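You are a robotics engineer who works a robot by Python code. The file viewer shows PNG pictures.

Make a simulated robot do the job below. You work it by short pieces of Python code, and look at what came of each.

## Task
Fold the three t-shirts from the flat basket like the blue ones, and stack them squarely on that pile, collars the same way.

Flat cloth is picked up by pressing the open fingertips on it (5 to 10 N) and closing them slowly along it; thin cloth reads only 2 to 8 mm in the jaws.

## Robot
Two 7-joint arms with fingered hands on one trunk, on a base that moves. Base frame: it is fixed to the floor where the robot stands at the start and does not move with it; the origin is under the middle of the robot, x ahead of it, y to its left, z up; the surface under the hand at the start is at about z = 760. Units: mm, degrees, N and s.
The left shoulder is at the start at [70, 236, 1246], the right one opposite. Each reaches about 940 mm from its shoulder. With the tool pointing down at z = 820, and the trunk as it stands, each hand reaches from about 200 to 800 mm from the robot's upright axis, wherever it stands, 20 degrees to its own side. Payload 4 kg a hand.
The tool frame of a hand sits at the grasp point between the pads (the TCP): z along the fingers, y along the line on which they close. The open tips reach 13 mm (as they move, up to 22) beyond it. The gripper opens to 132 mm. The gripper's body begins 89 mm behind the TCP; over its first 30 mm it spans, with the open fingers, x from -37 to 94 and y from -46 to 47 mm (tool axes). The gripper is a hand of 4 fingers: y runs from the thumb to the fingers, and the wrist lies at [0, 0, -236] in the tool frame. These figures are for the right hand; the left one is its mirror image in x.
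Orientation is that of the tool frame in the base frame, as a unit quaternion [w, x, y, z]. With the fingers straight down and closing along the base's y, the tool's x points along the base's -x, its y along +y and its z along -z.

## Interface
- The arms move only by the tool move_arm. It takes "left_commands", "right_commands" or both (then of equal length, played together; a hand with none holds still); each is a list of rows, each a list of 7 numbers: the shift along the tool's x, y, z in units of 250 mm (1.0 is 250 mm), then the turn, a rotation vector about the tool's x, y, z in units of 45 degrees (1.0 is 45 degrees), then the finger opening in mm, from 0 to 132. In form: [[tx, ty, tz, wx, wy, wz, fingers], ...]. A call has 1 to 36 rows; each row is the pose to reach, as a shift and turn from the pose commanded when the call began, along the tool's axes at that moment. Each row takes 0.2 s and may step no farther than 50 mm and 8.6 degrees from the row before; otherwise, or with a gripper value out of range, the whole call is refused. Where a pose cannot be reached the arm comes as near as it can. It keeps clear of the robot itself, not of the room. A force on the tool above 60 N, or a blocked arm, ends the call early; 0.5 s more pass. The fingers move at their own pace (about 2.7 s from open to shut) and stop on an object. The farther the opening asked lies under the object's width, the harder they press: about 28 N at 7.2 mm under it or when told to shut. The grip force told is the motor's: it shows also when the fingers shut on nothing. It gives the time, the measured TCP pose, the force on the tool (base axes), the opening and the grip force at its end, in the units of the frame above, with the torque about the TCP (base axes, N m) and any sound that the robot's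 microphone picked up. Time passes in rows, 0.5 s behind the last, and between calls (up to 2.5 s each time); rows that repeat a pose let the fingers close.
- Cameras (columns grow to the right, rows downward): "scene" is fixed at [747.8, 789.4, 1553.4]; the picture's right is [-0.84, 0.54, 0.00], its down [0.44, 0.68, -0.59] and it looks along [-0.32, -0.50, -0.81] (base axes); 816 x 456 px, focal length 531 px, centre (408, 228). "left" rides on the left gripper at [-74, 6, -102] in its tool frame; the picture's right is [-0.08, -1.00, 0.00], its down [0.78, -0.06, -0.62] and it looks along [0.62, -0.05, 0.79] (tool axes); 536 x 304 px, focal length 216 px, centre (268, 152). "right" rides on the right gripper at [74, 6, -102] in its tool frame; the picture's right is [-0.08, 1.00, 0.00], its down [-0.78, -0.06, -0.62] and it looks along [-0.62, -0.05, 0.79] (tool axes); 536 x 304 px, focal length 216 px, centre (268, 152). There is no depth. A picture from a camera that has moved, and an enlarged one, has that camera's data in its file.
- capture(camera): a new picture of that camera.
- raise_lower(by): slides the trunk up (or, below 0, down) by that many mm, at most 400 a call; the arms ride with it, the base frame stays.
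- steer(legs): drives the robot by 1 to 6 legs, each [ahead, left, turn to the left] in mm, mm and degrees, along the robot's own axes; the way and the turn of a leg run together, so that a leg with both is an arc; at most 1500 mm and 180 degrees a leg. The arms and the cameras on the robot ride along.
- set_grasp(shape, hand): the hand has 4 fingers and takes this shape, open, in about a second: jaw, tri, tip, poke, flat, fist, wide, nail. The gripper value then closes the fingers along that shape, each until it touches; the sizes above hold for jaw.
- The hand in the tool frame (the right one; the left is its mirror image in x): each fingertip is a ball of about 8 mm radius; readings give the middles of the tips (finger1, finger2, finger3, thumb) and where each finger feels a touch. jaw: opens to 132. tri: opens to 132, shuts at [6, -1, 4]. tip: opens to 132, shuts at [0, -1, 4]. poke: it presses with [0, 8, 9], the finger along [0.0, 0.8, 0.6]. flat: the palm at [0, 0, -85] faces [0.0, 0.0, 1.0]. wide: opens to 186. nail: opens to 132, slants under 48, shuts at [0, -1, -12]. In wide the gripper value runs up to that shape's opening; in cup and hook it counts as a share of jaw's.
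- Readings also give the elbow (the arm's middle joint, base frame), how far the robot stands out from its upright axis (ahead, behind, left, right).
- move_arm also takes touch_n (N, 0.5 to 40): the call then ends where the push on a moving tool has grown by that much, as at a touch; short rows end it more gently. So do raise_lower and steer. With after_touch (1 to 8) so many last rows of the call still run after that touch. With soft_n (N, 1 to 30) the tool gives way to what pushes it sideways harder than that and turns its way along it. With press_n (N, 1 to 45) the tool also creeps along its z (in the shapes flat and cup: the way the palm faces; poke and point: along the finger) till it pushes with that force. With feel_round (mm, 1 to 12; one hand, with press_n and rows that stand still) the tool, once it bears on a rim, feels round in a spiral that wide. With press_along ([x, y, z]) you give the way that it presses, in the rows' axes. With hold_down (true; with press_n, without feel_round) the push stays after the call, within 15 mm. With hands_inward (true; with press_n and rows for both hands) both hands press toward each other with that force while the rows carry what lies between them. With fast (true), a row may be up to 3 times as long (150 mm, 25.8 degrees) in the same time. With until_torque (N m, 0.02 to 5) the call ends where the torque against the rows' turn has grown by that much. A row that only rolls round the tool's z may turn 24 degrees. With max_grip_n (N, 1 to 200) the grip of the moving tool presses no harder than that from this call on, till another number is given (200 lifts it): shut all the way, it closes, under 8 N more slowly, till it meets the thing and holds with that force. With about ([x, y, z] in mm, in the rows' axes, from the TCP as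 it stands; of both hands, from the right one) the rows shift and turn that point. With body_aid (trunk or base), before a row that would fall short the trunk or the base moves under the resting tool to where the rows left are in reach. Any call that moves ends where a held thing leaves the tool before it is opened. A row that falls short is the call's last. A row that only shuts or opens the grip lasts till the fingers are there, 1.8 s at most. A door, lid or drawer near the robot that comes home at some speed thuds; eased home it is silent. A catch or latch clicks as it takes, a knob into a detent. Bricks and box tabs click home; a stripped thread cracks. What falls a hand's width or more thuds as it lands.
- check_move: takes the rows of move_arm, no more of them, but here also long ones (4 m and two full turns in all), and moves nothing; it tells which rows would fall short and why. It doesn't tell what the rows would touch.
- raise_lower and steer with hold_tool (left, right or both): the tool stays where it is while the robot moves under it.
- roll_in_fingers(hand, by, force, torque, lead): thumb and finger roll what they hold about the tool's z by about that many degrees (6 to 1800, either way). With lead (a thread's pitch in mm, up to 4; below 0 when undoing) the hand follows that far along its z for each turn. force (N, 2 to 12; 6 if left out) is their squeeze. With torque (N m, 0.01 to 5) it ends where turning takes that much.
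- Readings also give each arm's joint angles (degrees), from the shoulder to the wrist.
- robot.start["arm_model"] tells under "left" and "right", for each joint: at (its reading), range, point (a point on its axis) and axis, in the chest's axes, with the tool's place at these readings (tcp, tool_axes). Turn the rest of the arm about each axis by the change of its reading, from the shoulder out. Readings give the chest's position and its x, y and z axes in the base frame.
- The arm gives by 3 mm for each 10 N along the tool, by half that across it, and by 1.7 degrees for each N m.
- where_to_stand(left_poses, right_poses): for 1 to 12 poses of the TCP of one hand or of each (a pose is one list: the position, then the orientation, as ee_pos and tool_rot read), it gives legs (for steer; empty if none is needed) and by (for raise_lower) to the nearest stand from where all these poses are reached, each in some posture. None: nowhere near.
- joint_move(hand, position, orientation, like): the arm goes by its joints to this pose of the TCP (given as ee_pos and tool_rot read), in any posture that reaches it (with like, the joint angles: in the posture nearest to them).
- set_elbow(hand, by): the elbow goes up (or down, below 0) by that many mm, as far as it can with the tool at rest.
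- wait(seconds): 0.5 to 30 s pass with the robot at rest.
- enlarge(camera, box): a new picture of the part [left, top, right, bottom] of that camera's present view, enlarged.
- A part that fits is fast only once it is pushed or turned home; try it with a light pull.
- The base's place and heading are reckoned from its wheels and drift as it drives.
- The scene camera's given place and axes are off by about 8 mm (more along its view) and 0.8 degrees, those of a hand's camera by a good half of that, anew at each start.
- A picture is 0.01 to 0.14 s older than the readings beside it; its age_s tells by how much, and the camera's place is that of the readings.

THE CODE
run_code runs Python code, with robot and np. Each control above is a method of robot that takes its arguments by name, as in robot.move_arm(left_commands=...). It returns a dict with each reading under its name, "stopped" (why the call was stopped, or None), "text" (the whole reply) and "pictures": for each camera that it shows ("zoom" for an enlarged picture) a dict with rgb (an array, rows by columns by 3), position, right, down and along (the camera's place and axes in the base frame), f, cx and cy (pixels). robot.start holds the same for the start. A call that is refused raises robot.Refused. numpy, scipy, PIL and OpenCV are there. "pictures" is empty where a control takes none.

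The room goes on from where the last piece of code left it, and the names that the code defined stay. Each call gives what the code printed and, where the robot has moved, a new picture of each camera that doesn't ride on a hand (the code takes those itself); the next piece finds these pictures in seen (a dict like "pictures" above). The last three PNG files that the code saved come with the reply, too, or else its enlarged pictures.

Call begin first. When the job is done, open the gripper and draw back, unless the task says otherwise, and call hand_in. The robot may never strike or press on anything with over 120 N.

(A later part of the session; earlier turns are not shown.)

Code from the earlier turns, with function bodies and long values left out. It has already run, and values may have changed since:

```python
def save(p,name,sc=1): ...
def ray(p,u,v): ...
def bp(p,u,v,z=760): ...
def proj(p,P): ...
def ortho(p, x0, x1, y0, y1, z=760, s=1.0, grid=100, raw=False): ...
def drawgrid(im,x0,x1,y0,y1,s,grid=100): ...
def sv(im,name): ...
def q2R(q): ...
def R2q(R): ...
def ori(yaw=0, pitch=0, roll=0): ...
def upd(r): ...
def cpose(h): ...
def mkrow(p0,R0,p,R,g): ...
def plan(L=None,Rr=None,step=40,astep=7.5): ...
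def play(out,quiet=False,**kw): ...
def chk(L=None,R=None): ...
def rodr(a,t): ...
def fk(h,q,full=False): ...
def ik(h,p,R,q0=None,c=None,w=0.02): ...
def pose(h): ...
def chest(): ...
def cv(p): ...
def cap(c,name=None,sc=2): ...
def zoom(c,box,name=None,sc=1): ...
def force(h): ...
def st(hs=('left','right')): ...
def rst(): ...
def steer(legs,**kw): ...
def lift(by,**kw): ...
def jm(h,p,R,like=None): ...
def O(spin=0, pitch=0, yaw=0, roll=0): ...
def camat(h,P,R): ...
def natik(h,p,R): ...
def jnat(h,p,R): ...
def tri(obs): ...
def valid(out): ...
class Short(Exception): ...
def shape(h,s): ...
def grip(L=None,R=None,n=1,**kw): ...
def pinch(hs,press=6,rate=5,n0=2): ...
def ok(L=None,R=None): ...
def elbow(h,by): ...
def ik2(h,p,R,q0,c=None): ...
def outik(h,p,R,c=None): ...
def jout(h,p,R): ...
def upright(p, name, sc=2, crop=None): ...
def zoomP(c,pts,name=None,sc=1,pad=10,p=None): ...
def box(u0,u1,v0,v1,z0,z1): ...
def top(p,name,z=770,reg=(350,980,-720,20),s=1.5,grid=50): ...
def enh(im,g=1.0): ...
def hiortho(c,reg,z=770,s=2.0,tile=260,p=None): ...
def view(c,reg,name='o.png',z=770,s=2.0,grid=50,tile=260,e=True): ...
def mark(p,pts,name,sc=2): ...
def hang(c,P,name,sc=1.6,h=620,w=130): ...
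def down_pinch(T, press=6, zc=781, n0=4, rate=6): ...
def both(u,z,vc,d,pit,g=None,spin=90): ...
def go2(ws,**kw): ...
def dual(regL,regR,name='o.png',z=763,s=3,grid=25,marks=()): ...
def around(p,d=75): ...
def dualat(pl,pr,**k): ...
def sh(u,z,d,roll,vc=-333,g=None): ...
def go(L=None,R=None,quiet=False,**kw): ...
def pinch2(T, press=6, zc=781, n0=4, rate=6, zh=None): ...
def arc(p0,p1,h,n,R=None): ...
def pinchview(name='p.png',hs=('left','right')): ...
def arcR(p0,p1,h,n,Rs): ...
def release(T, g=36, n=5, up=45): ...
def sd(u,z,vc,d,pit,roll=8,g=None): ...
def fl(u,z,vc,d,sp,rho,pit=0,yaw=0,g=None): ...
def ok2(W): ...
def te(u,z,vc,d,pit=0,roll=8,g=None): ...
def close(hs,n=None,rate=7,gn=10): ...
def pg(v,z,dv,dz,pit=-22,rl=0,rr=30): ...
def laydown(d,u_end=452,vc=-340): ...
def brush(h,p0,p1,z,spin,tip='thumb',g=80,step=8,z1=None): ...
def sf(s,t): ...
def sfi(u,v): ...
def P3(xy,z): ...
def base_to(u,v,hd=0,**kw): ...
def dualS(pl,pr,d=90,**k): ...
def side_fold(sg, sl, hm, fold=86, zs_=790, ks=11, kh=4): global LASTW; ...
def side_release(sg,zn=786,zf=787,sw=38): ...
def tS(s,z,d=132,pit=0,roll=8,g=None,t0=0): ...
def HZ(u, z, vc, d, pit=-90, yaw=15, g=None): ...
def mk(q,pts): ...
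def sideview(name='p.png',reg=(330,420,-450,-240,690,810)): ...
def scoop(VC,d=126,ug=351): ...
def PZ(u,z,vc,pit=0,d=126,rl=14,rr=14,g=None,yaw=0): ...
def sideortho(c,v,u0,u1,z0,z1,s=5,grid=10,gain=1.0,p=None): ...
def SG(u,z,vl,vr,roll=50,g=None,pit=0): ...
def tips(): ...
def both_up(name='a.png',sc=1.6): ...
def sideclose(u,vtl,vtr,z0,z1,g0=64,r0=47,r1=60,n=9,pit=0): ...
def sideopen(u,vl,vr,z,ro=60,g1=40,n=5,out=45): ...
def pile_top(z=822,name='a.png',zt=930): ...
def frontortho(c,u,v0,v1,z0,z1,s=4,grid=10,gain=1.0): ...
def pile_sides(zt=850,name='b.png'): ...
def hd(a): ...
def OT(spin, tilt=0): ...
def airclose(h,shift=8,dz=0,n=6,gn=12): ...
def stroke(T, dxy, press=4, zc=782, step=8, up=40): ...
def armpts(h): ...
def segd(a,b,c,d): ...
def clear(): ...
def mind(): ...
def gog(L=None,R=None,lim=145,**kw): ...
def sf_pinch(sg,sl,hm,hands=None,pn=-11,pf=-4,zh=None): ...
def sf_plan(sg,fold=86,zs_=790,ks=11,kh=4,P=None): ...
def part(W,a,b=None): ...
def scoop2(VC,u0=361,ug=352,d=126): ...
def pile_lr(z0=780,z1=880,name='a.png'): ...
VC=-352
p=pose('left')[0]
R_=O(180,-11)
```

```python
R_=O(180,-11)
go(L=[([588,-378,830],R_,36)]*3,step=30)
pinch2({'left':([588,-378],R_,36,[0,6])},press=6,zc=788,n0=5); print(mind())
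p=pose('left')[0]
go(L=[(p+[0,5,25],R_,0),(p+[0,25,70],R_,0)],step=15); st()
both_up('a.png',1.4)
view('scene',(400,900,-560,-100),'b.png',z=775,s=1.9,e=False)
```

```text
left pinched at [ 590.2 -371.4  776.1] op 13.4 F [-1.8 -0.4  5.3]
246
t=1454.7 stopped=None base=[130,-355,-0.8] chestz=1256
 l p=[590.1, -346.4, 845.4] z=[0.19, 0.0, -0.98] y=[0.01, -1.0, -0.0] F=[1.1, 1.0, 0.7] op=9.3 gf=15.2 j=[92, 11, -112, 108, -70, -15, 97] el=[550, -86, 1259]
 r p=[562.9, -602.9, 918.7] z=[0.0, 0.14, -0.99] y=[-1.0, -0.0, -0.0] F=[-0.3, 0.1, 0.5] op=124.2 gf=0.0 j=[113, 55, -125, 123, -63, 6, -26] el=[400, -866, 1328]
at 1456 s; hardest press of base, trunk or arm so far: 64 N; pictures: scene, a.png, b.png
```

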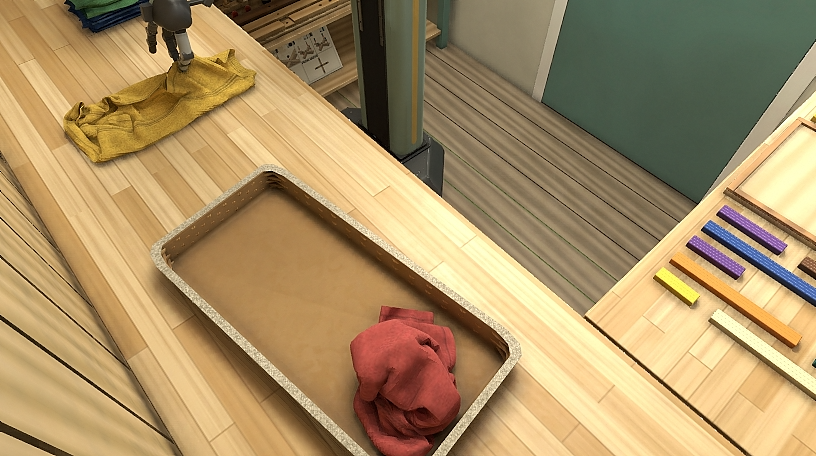

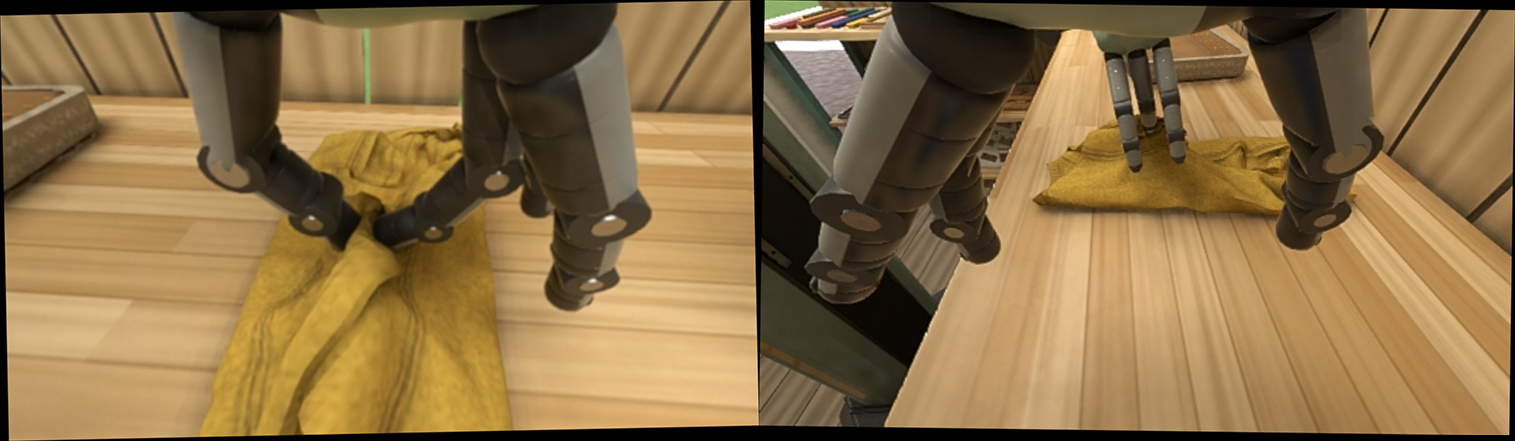

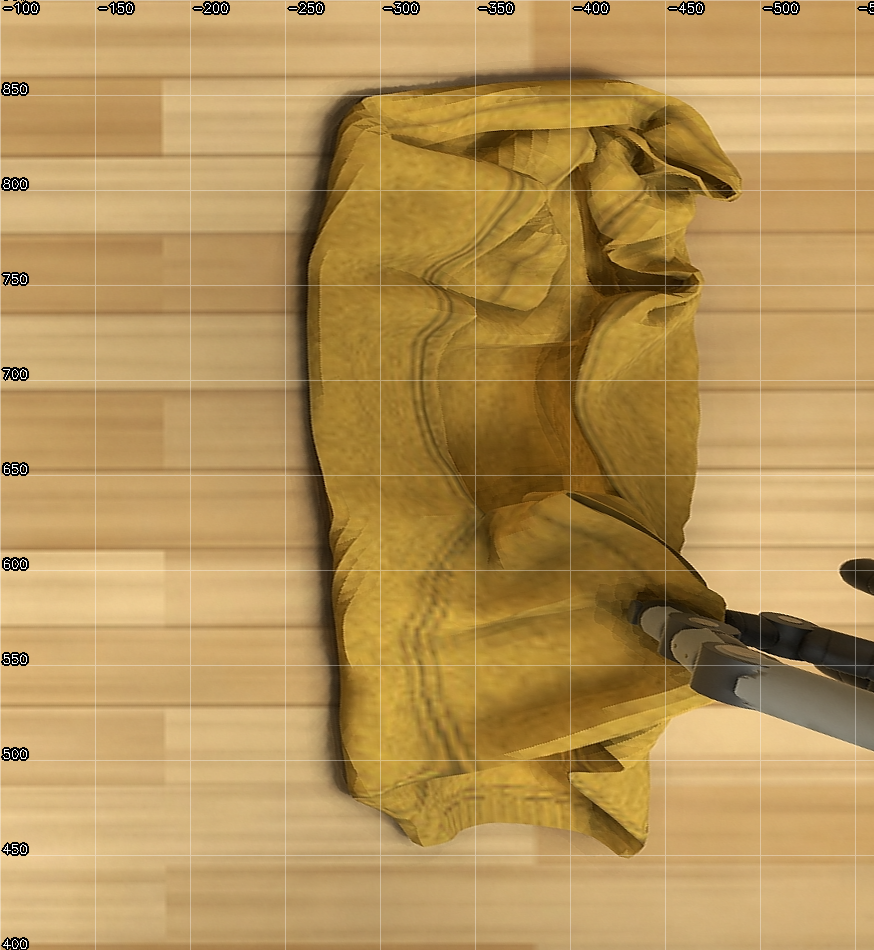

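```python
go(L=[([590,-372,800],R_,0),([590,-378,790],R_,0)],step=15)
release({'left':[0,0]},g=36,up=45)
go(L=[([520,-312,835],R_,36)],step=30)
sv(upright(cap('left'),None,1.6)['rgb'],'c.png')
pinch2({'left':([520,-312],R_,34,[0,10])},press=6,zc=786,n0=5); print(mind())
p=pose('left')[0]
go(L=[(p+[0,8,22],R_,0),(p+[0,30,50],R_,0)],step=15); st()
both_up('a.png',1.4)
view('scene',(400,900,-560,-100),'b.png',z=775,s=1.9,e=False)
```

```text
left pinched at [ 522.7 -301.8  775.6] op 12.1 F [-0.7 -1.5  6. ]
327
t=1469.4 stopped=None base=[130,-355,-0.8] chestz=1262
 l p=[522.7, -273.4, 823.0] z=[0.19, 0.0, -0.98] y=[-0.0, -1.0, -0.0] F=[0.1, 0.1, 0.3] op=11.3 gf=15.4 j=[89, 21, -116, 124, -71, -26, 101] el=[535, -23, 1240]
 r p=[563.0, -602.8, 918.5] z=[0.0, 0.14, -0.99] y=[-1.0, -0.0, -0.0] F=[-0.7, -0.7, 1.0] op=124.2 gf=0.1 j=[113, 55, -125, 123, -62, 5, -26] el=[402, -863, 1328]
at 1473 s; hardest press of base, trunk or arm so far: 64 N; pictures: scene, c.png, a.png, b.png
```

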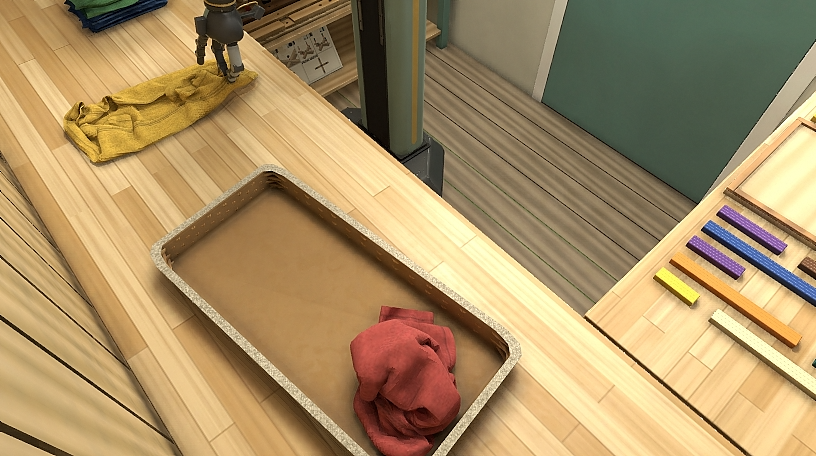

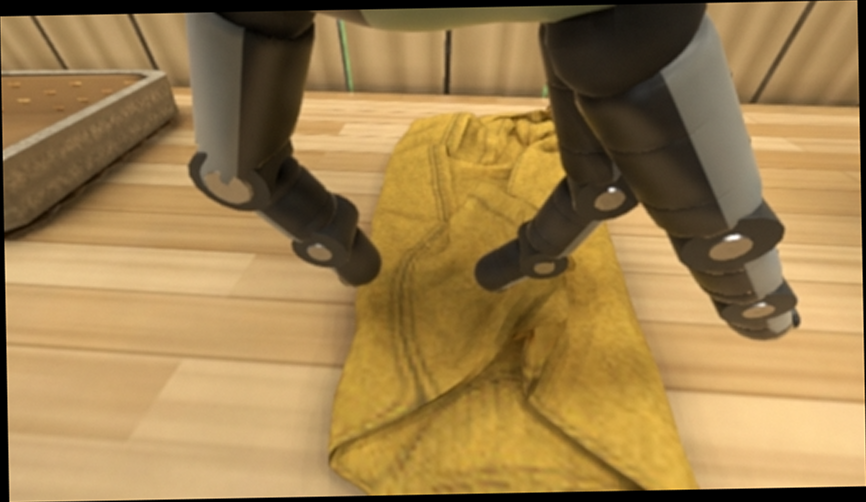

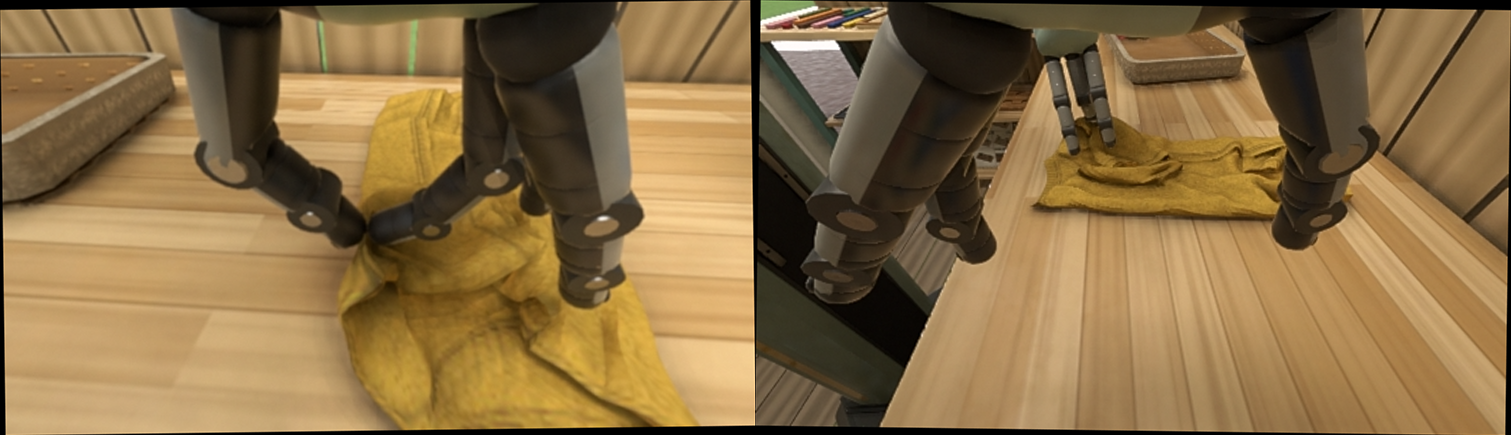

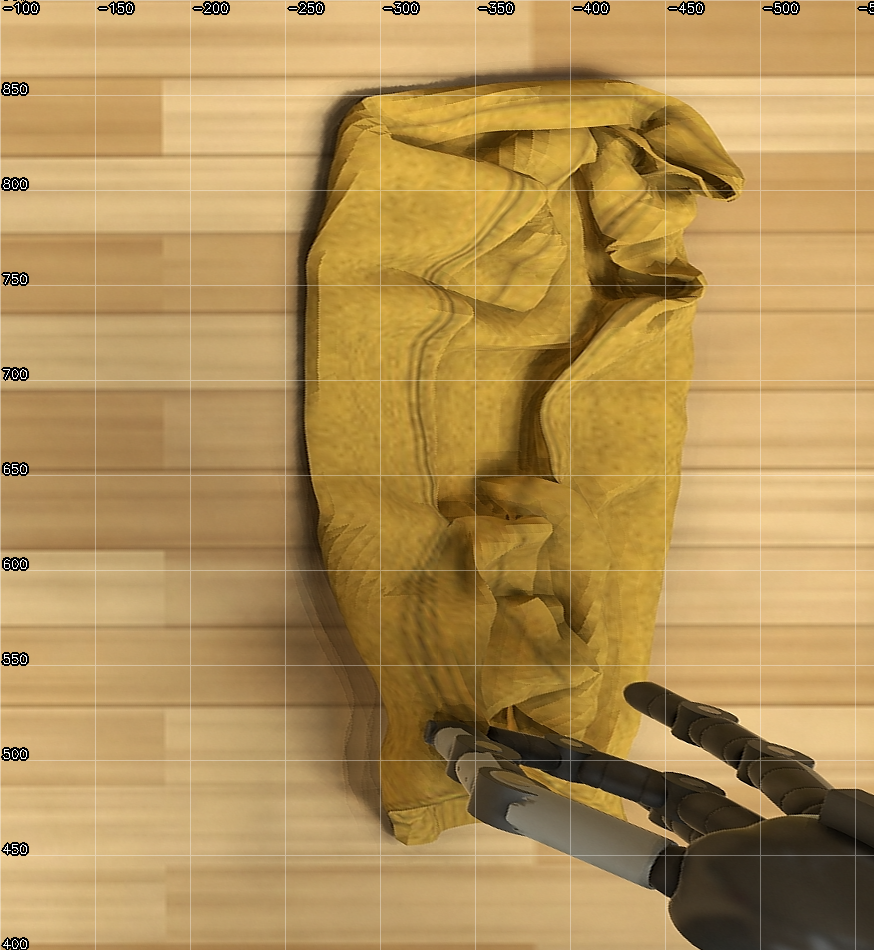

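```python
go(L=[([525,-240,860],R_,0),([530,-200,900],O(180,-11,0,roll=10),0)],step=18); st()
both_up('a.png',1.4)
view('scene',(400,900,-560,-60),'b.png',z=775,s=1.8,e=False)
```

```text
t=1477.3 stopped=None base=[130,-355,-0.8] chestz=1262
 l p=[530.9, -200.5, 897.4] z=[0.19, 0.18, -0.97] y=[0.03, -0.98, -0.17] F=[-0.0, -0.1, -0.2] op=8.4 gf=14.6 j=[108, 22, -122, 132, -73, -12, 108] el=[529, -20, 1345]
 r p=[562.8, -602.8, 918.6] z=[0.0, 0.14, -0.99] y=[-1.0, -0.0, -0.0] F=[0.5, -0.6, -0.5] op=124.2 gf=0.1 j=[112, 55, -125, 123, -62, 5, -26] el=[402, -862, 1330]
at 1481 s; hardest press of base, trunk or arm so far: 64 N; pictures: scene, a.png, b.png
```

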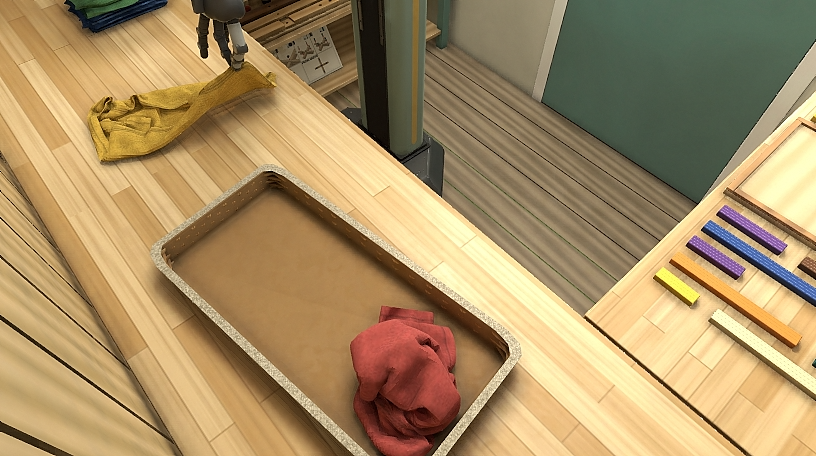

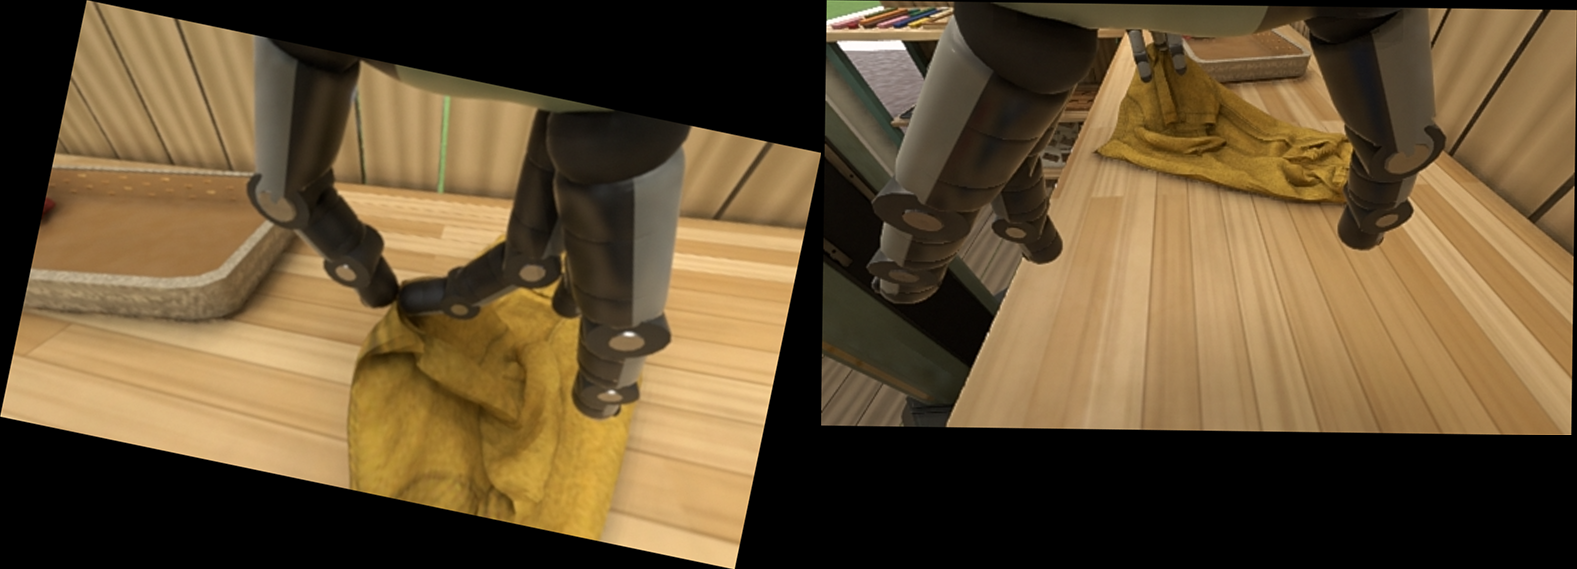

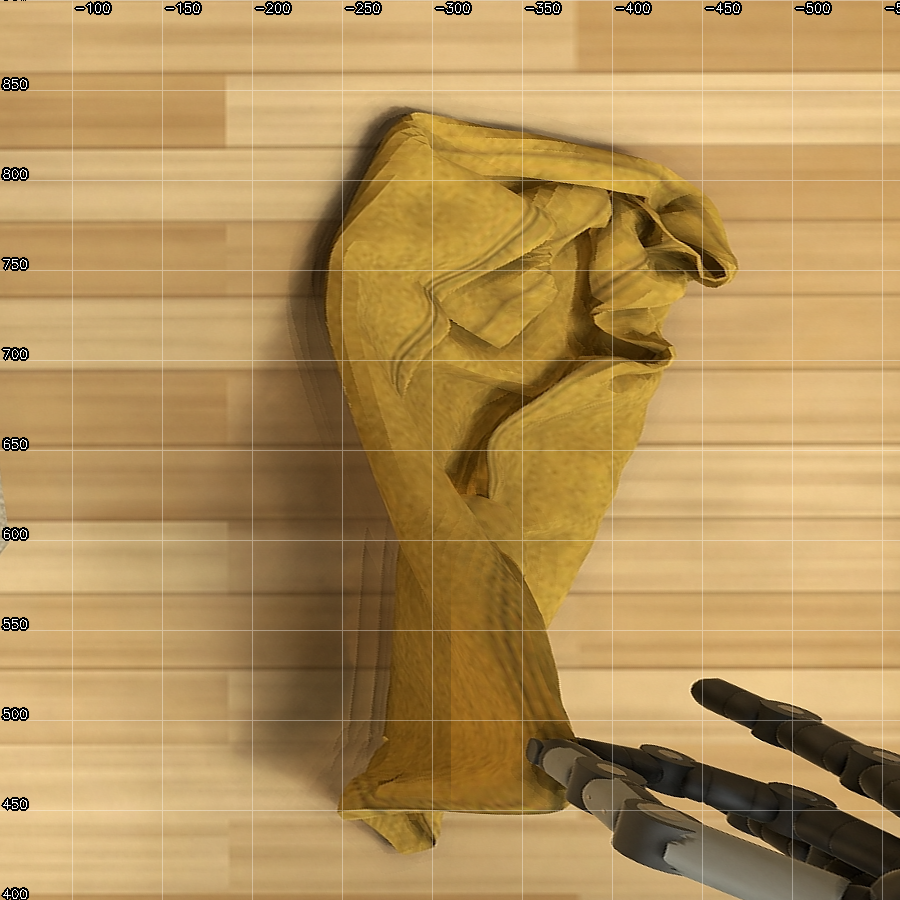

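```python
print([j['range'] for j in robot.start['arm_model']['left']['joints']] if 'joints' in robot.start['arm_model']['left'] else robot.start['arm_model']['left'].keys())
go(L=[([600,-260,1000],O(160,-20),0),([680,-300,1130],O(150,-40),0)],R=[([560,-620,960],O(90,-10,0,roll=15),125),([600,-640,980],O(90,-20,0,roll=45),125)],step=30)
lift(165); st()
P=pose('left')[0]
hang('right',P,'a.png',1.4,w=160)
zoomP('scene',box(P[0]-150,P[0]+150,P[1]-150,P[1]+150,760,1000),'b.png')
```

```text
dict_keys(['at', 'range', 'point', 'axis', 'slides', 'tcp', 'tool_axes'])
t=1489.7 stopped=None base=[130,-355,-0.8] chestz=1425
 l p=[680.3, -303.2, 1292.1] z=[0.64, 0.0, -0.77] y=[-0.38, -0.86, -0.32] F=[-0.3, 0.0, -0.4] op=8.3 gf=15.0 j=[133, 18, -113, 124, -71, -10, 75] el=[463, -46, 1651]
 r p=[602.5, -641.2, 1145.3] z=[0.24, 0.71, -0.66] y=[-0.94, 0.0, -0.34] F=[0.4, 0.0, -0.3] op=124.2 gf=0.1 j=[110, 86, -123, 115, -40, 28, -63] el=[245, -940, 1429]
at 1491 s; hardest press of base, trunk or arm so far: 64 N; pictures: scene, a.png, b.png
```

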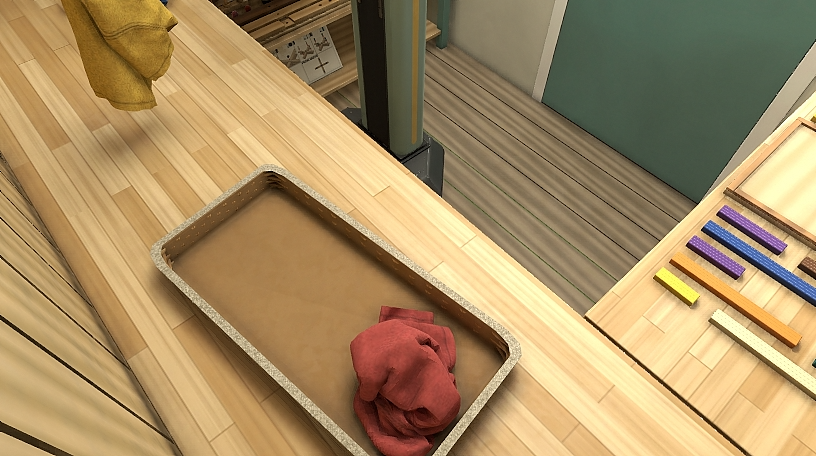

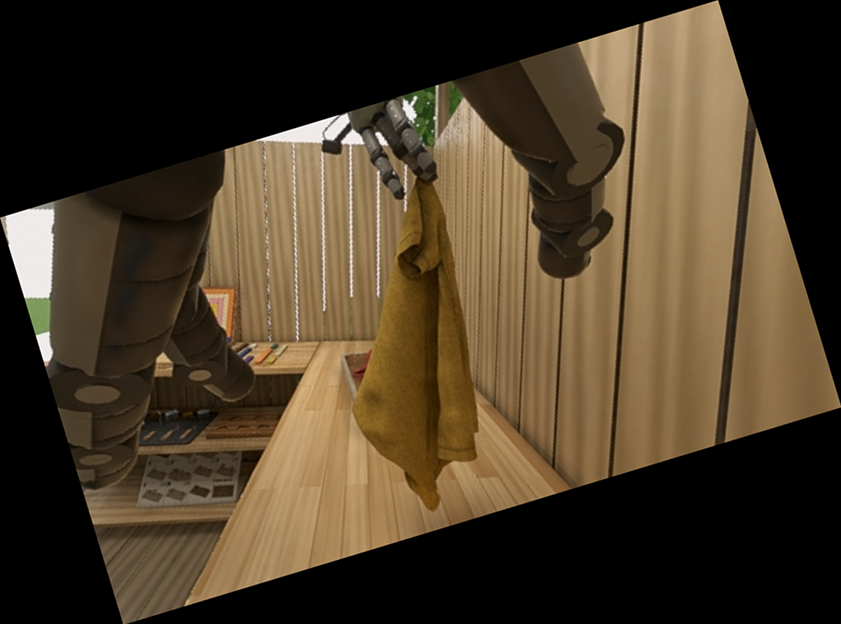

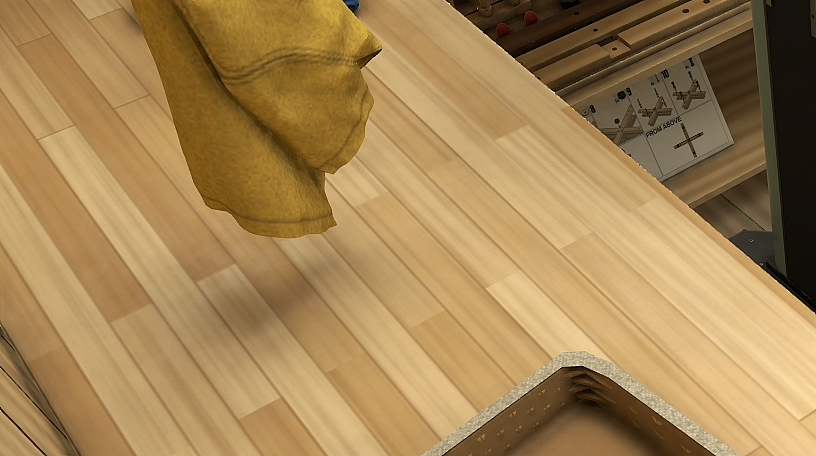

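```python
print(robot.start['arm_model']['left']['range'])
go(R=[([520,-620,1050],O(50,-30,0,roll=25),132),([480,-480,960],O(0,-45,30),132)],step=40); st(); print(mind())
p1=hang('right',P,'a.png',1.4,w=160)
q1=upright(cap('right'),'b.png',2)
```

```text
[[-66.0, 170.0], [-23.0, 147.0], [-147.0, 147.0], [2.0, 144.0], [-84.0, 84.0], [-115.0, 115.0], [-172.0, 172.0]]
t=1496.6 stopped=None base=[130,-355,-0.8] chestz=1426
 l p=[679.5, -303.0, 1292.0] z=[0.64, 0.0, -0.77] y=[-0.38, -0.86, -0.33] F=[-1.1, 0.3, -0.9] op=8.3 gf=14.7 j=[133, 18, -113, 124, -71, -10, 75] el=[460, -47, 1651]
 r p=[479.6, -483.6, 958.0] z=[0.61, 0.36, -0.71] y=[-0.51, 0.86, -0.0] F=[-0.1, -0.3, 0.4] op=130.9 gf=0.0 j=[45, 59, -124, 134, 44, -46, -50] el=[325, -876, 1271]
455
at 1498 s; hardest press of base, trunk or arm so far: 64 N; pictures: scene, a.png, b.png
```

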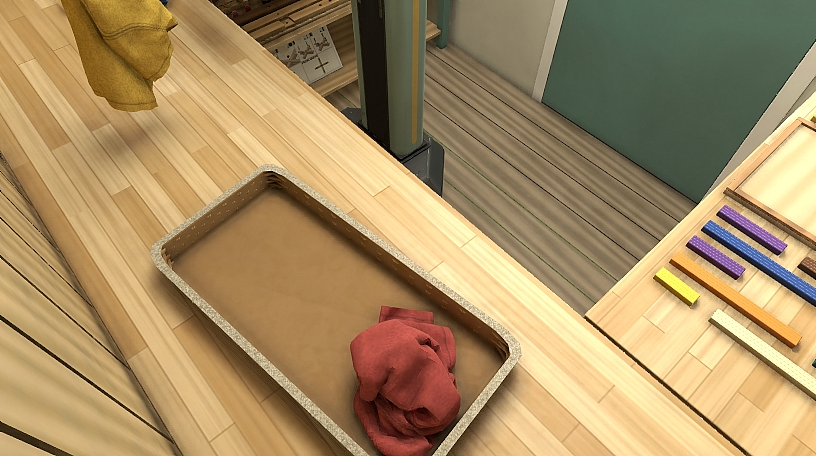

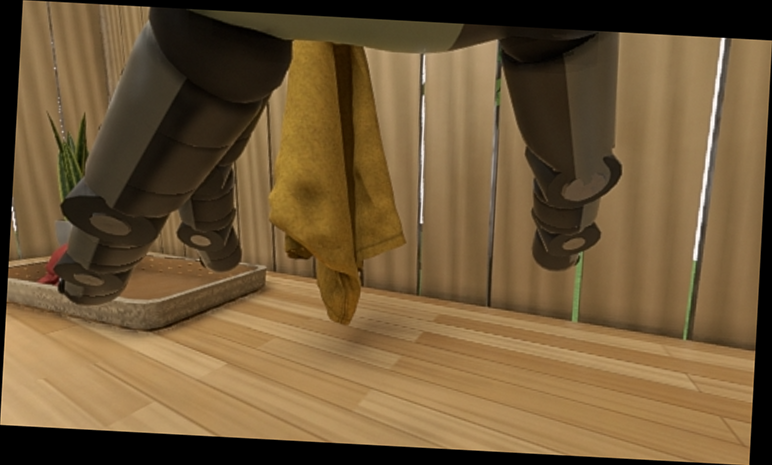

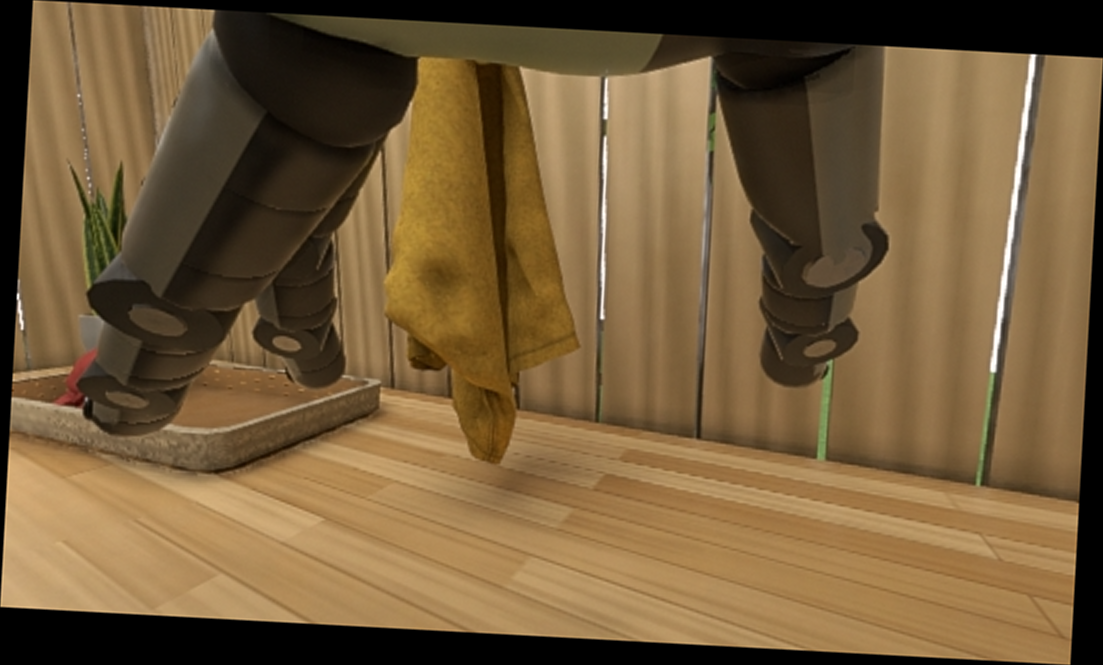

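```python
go(L=[([680,-300,1292],O(90,-35),0),([680,-300,1292],O(20,-35),0),([680,-300,1292],O(-45,-35),0)],step=30); robot.wait(seconds=1.5); st(); print(mind())
q1=upright(cap('right'),'b.png',2)
zoomP('scene',box(P[0]-150,P[0]+150,P[1]-150,P[1]+150,760,1000),'a.png')
```

```text
Traceback (most recent call last):
  File "code259", line 1, in <module>
    go(L=[([680,-300,1292],O(90,-35),0),([680,-300,1292],O(20,-35),0),([680,-300,1292],O(-45,-35),0)],step=30); robot.wait(seconds=1.5); st(); print(mind())
    ~~^^^^^^^^^^^^^^^^^^^^^^^^^^^^^^^^^^^^^^^^^^^^^^^^^^^^^^^^^^^^^^^^^^^^^^^^^^^^^^^^^^^^^^^^^^^^^^^^^^^^^^^^
  File "code47", line 4, in go
    r=_go(L=L,R=R,quiet=quiet,**kw)
  File "code10", line 8, in go
    raise Short(r['text'].split('\n')[0][:400]+' || '+' '.join(l[:400] for l in r['text'].split('\n')[1:] if 'fall short' in l))
Short: left hand would fall short: row 11, 12 (row 11: joint 5, 7 at its end (1 is at the shoulder); short by 2.0 mm and 77.0 degrees; another posture of the arm reaches the last pose; with body_aid the robot looks for a place from which the rows are in reach) ||
at 1500 s; hardest press of base, trunk or arm so far: 64 N; pictures: scene
```

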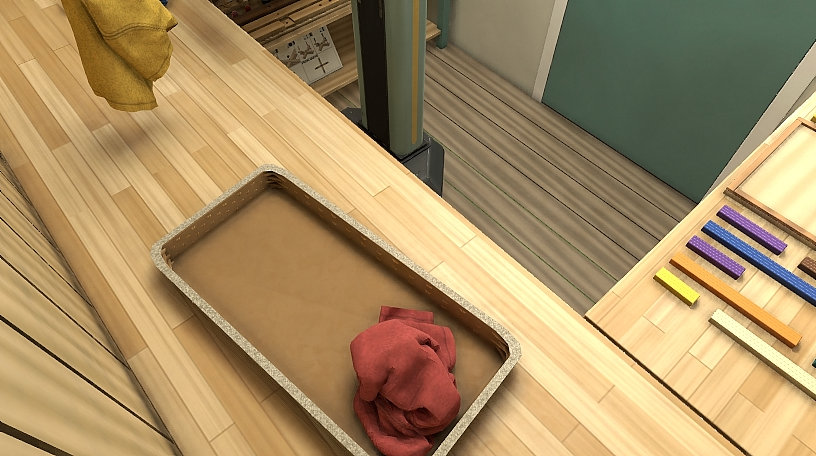

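```python
go(L=[([680,-300,1292],O(90,-35),0),([680,-300,1292],O(40,-35),0)],step=30)
go(L=[([680,-300,1292],O(-35,-35),0)],step=30); upd(robot.wait(seconds=1.5)); st(); print(mind())
q1=upright(cap('right'),'b.png',2)
zoomP('scene',box(P[0]-150,P[0]+150,P[1]-150,P[1]+150,760,1000),'a.png')
```

```text
t=1511.1 stopped=None base=[130,-355,-0.8] chestz=1427
 l p=[679.3, -298.5, 1292.6] z=[0.57, 0.0, -0.82] y=[0.47, 0.82, 0.33] F=[0.1, 0.3, -0.7] op=8.0 gf=15.0 j=[145, 13, -126, 122, -54, 1, -111] el=[417, -69, 1697]
 r p=[479.9, -482.8, 958.9] z=[0.61, 0.36, -0.71] y=[-0.51, 0.86, -0.0] F=[-0.4, 0.8, 0.2] op=130.9 gf=0.0 j=[45, 59, -124, 134, 44, -46, -50] el=[325, -875, 1273]
465
at 1513 s; hardest press of base, trunk or arm so far: 64 N; pictures: scene, b.png, a.png
```

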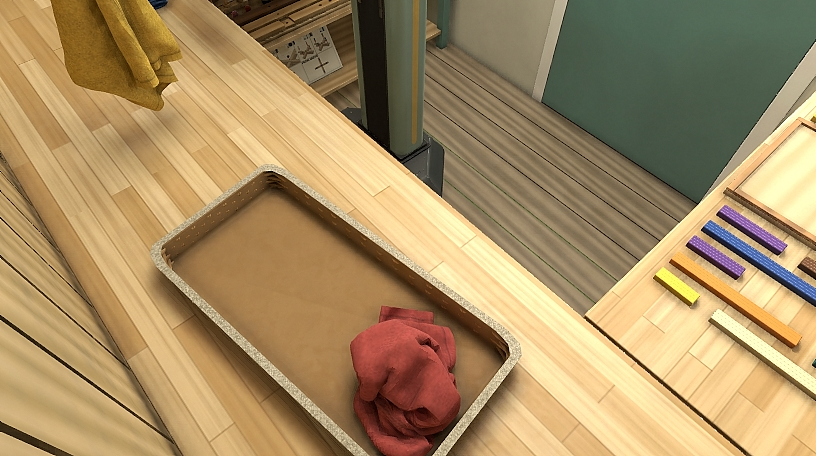

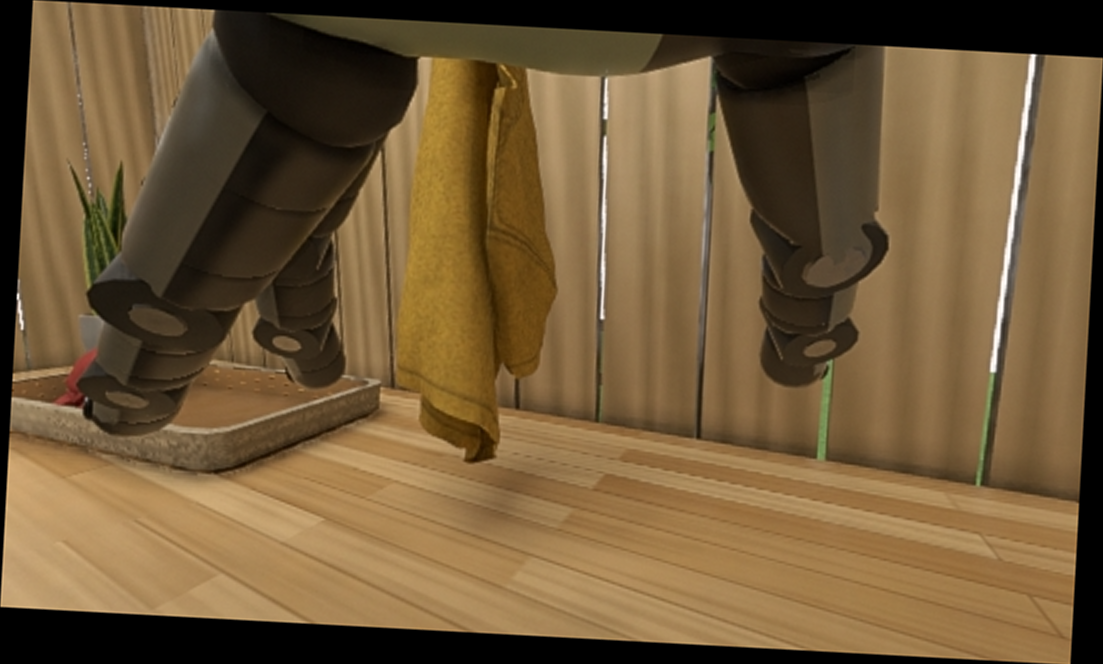

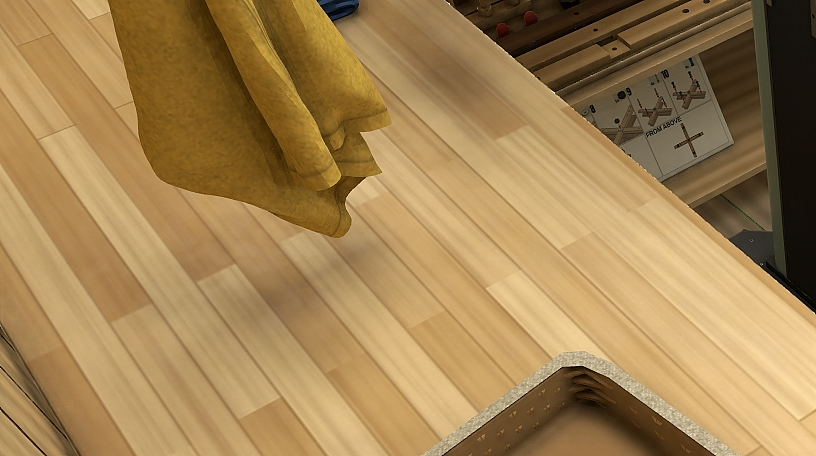

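```python
go(R=[([560,-560,950],O(0,-45,55),132),([660,-520,930],O(0,-55,80),132)],step=40); st(); print(mind())
q2=upright(cap('right'),'b.png',2)
```

```text
t=1515.3 stopped=None base=[130,-355,-0.8] chestz=1427
 l p=[679.5, -298.4, 1292.5] z=[0.57, 0.0, -0.82] y=[0.47, 0.82, 0.33] F=[0.3, -0.1, -0.1] op=8.0 gf=15.2 j=[145, 13, -126, 122, -54, 1, -111] el=[416, -69, 1698]
 r p=[660.7, -521.4, 929.9] z=[0.14, 0.81, -0.57] y=[-0.98, 0.17, 0.0] F=[0.1, 0.2, 0.1] op=130.9 gf=0.1 j=[70, 51, -118, 83, -5, 32, -39] el=[413, -843, 1329]
510
at 1516 s; hardest press of base, trunk or arm so far: 64 N; pictures: scene, b.png
```

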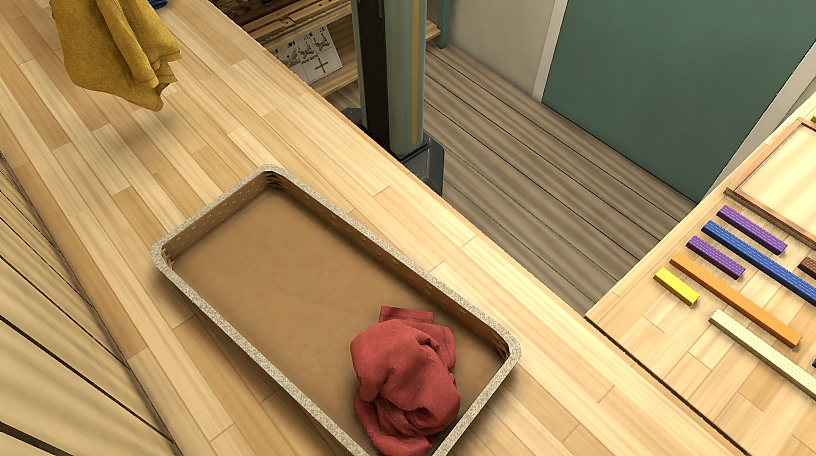

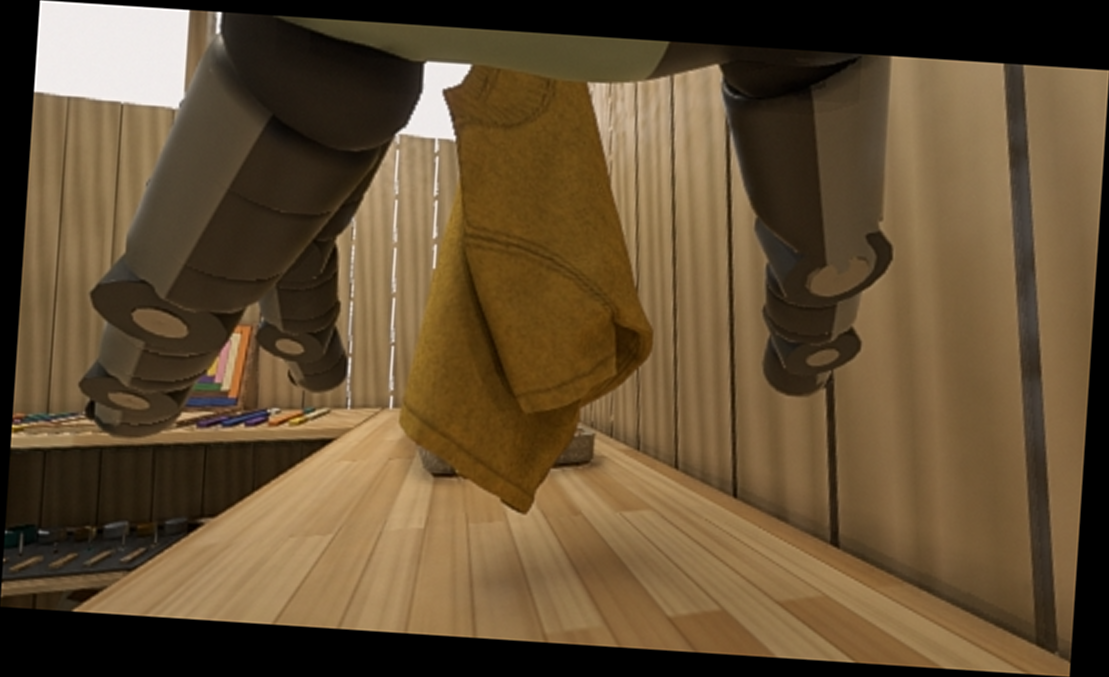

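```python
print('seam',tri([(q1,490,228),(q2,465,235)]))
print('cuff',tri([(q1,522,377),(q2,523,412)]))
print('collar',tri([(q1,500,68),(q2,445,92)]))
print('hemcorner',tri([(q1,480,462),(q2,525,513)]))
go(R=[([560,-520,980],O(0,-60,50),100),([510,-380,1000],O(0,-65,10),100)],step=40); st(); print(mind())
q3=upright(cap('right'),'b.png',2)
```

```text
seam (array([ 635.63932482, -350.55667402, 1013.51425383]), [[-0.2, 0.8], [0.1, -0.9]])
cuff (array([ 675.5014574 , -352.63633285,  893.63357085]), [[-0.0, 0.6], [0.2, -0.8]])
collar (array([ 620.97443854, -368.27800473, 1107.86703093]), [[-3.8, 11.0], [-1.1, -12.2]])
hemcorner (array([ 684.99340287, -299.093423  ,  805.59626988]), [[-0.1, -1.7], [-0.5, 2.1]])
t=1518.6 stopped=None base=[130,-355,-0.8] chestz=1427
 l p=[677.3, -296.5, 1292.6] z=[0.57, 0.0, -0.82] y=[0.47, 0.82, 0.33] F=[-0.8, 0.2, -0.9] op=8.0 gf=14.5 j=[145, 13, -126, 122, -54, 1, -111] el=[419, -68, 1696]
 r p=[508.7, -379.8, 998.2] z=[0.89, 0.16, -0.42] y=[-0.18, 0.98, -0.01] F=[-0.4, 0.9, -0.6] op=100.2 gf=0.0 j=[6, 25, -92, 120, 84, -30, -95] el=[226, -712, 1101]
441
at 1519 s; hardest press of base, trunk or arm so far: 64 N; pictures: scene, b.png
```

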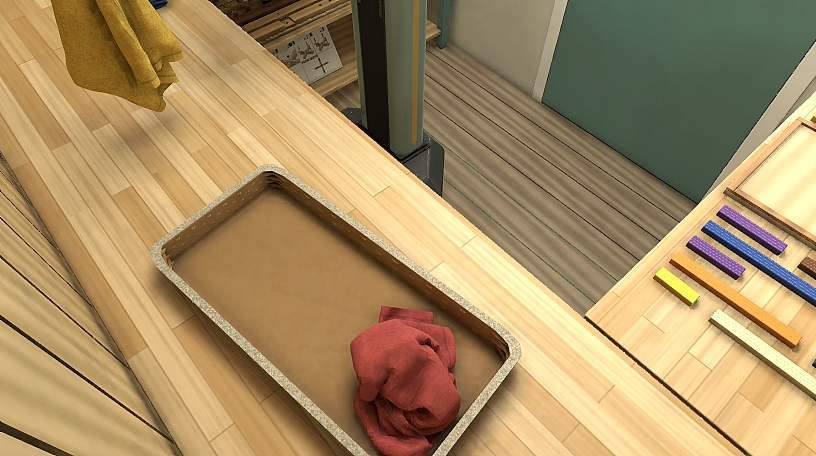

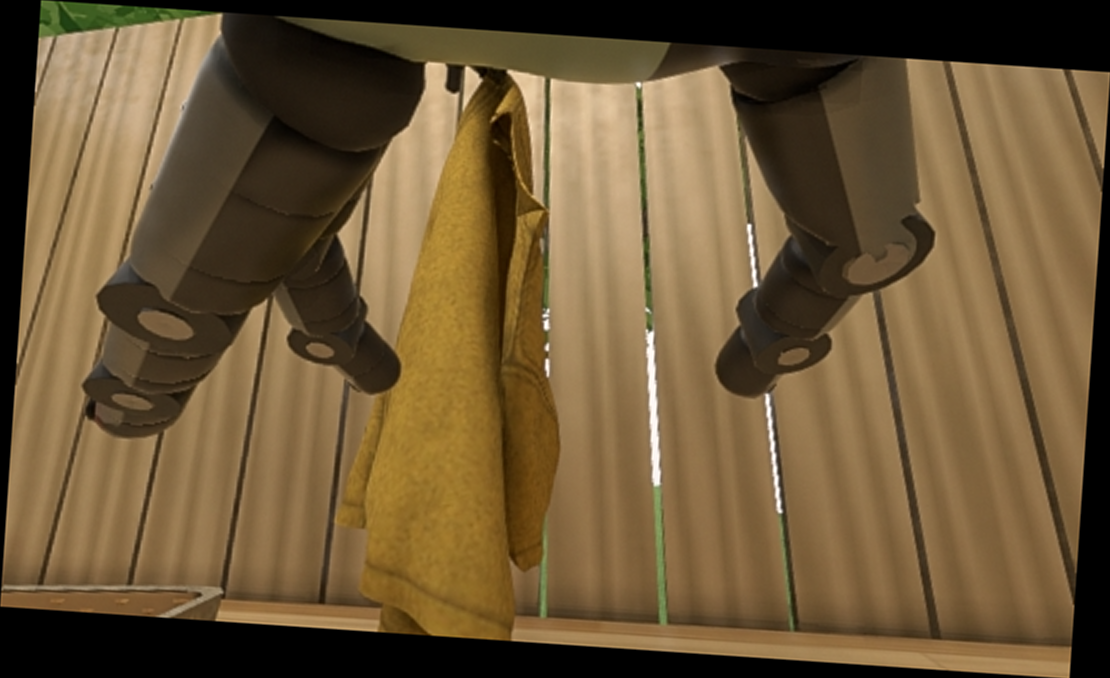

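```python
go(R=[([520,-560,1000],O(20,-45,30),100),([520,-700,1050],O(60,-20,0,roll=20),120)],step=45)
go(L=[([600,-400,1292],O(0,-35),0),([580,-500,1292],O(20,-35),0)],step=25); upd(robot.wait(seconds=1)); print(mind())
lift(-45)
go(L=[([580,-455,1200],O(20,-30),0)],step=20)
lift(-50)
go(L=[([580,-380,1120],O(20,-25),0)],step=20)
lift(-60)
go(L=[([580,-290,1020],O(20,-20),0),([580,-240,980],O(20,-15),0)],step=20); st(); print(mind())
view('scene',(400,850,-700,-150),'b.png',z=768,s=1.8,e=False)
q=upright(cap('right'),'a.png',1.6)
```

```text
316
t=1536.9 stopped=None base=[130,-355,-0.8] chestz=1272
 l p=[581.2, -240.5, 978.2] z=[0.26, -0.0, -0.97] y=[-0.33, 0.94, -0.09] F=[0.6, 0.3, 0.8] op=8.0 gf=14.8 j=[123, 25, -125, 131, -59, -5, -60] el=[491, 1, 1433]
 r p=[521.6, -701.2, 896.3] z=[0.32, 0.34, -0.88] y=[-0.87, 0.47, -0.13] F=[-0.2, 0.8, -0.4] op=118.7 gf=0.0 j=[42, 96, -68, 130, -40, -3, -36] el=[196, -939, 1286]
543
at 1537 s; hardest press of base, trunk or arm so far: 64 N; pictures: scene, b.png, a.png
```

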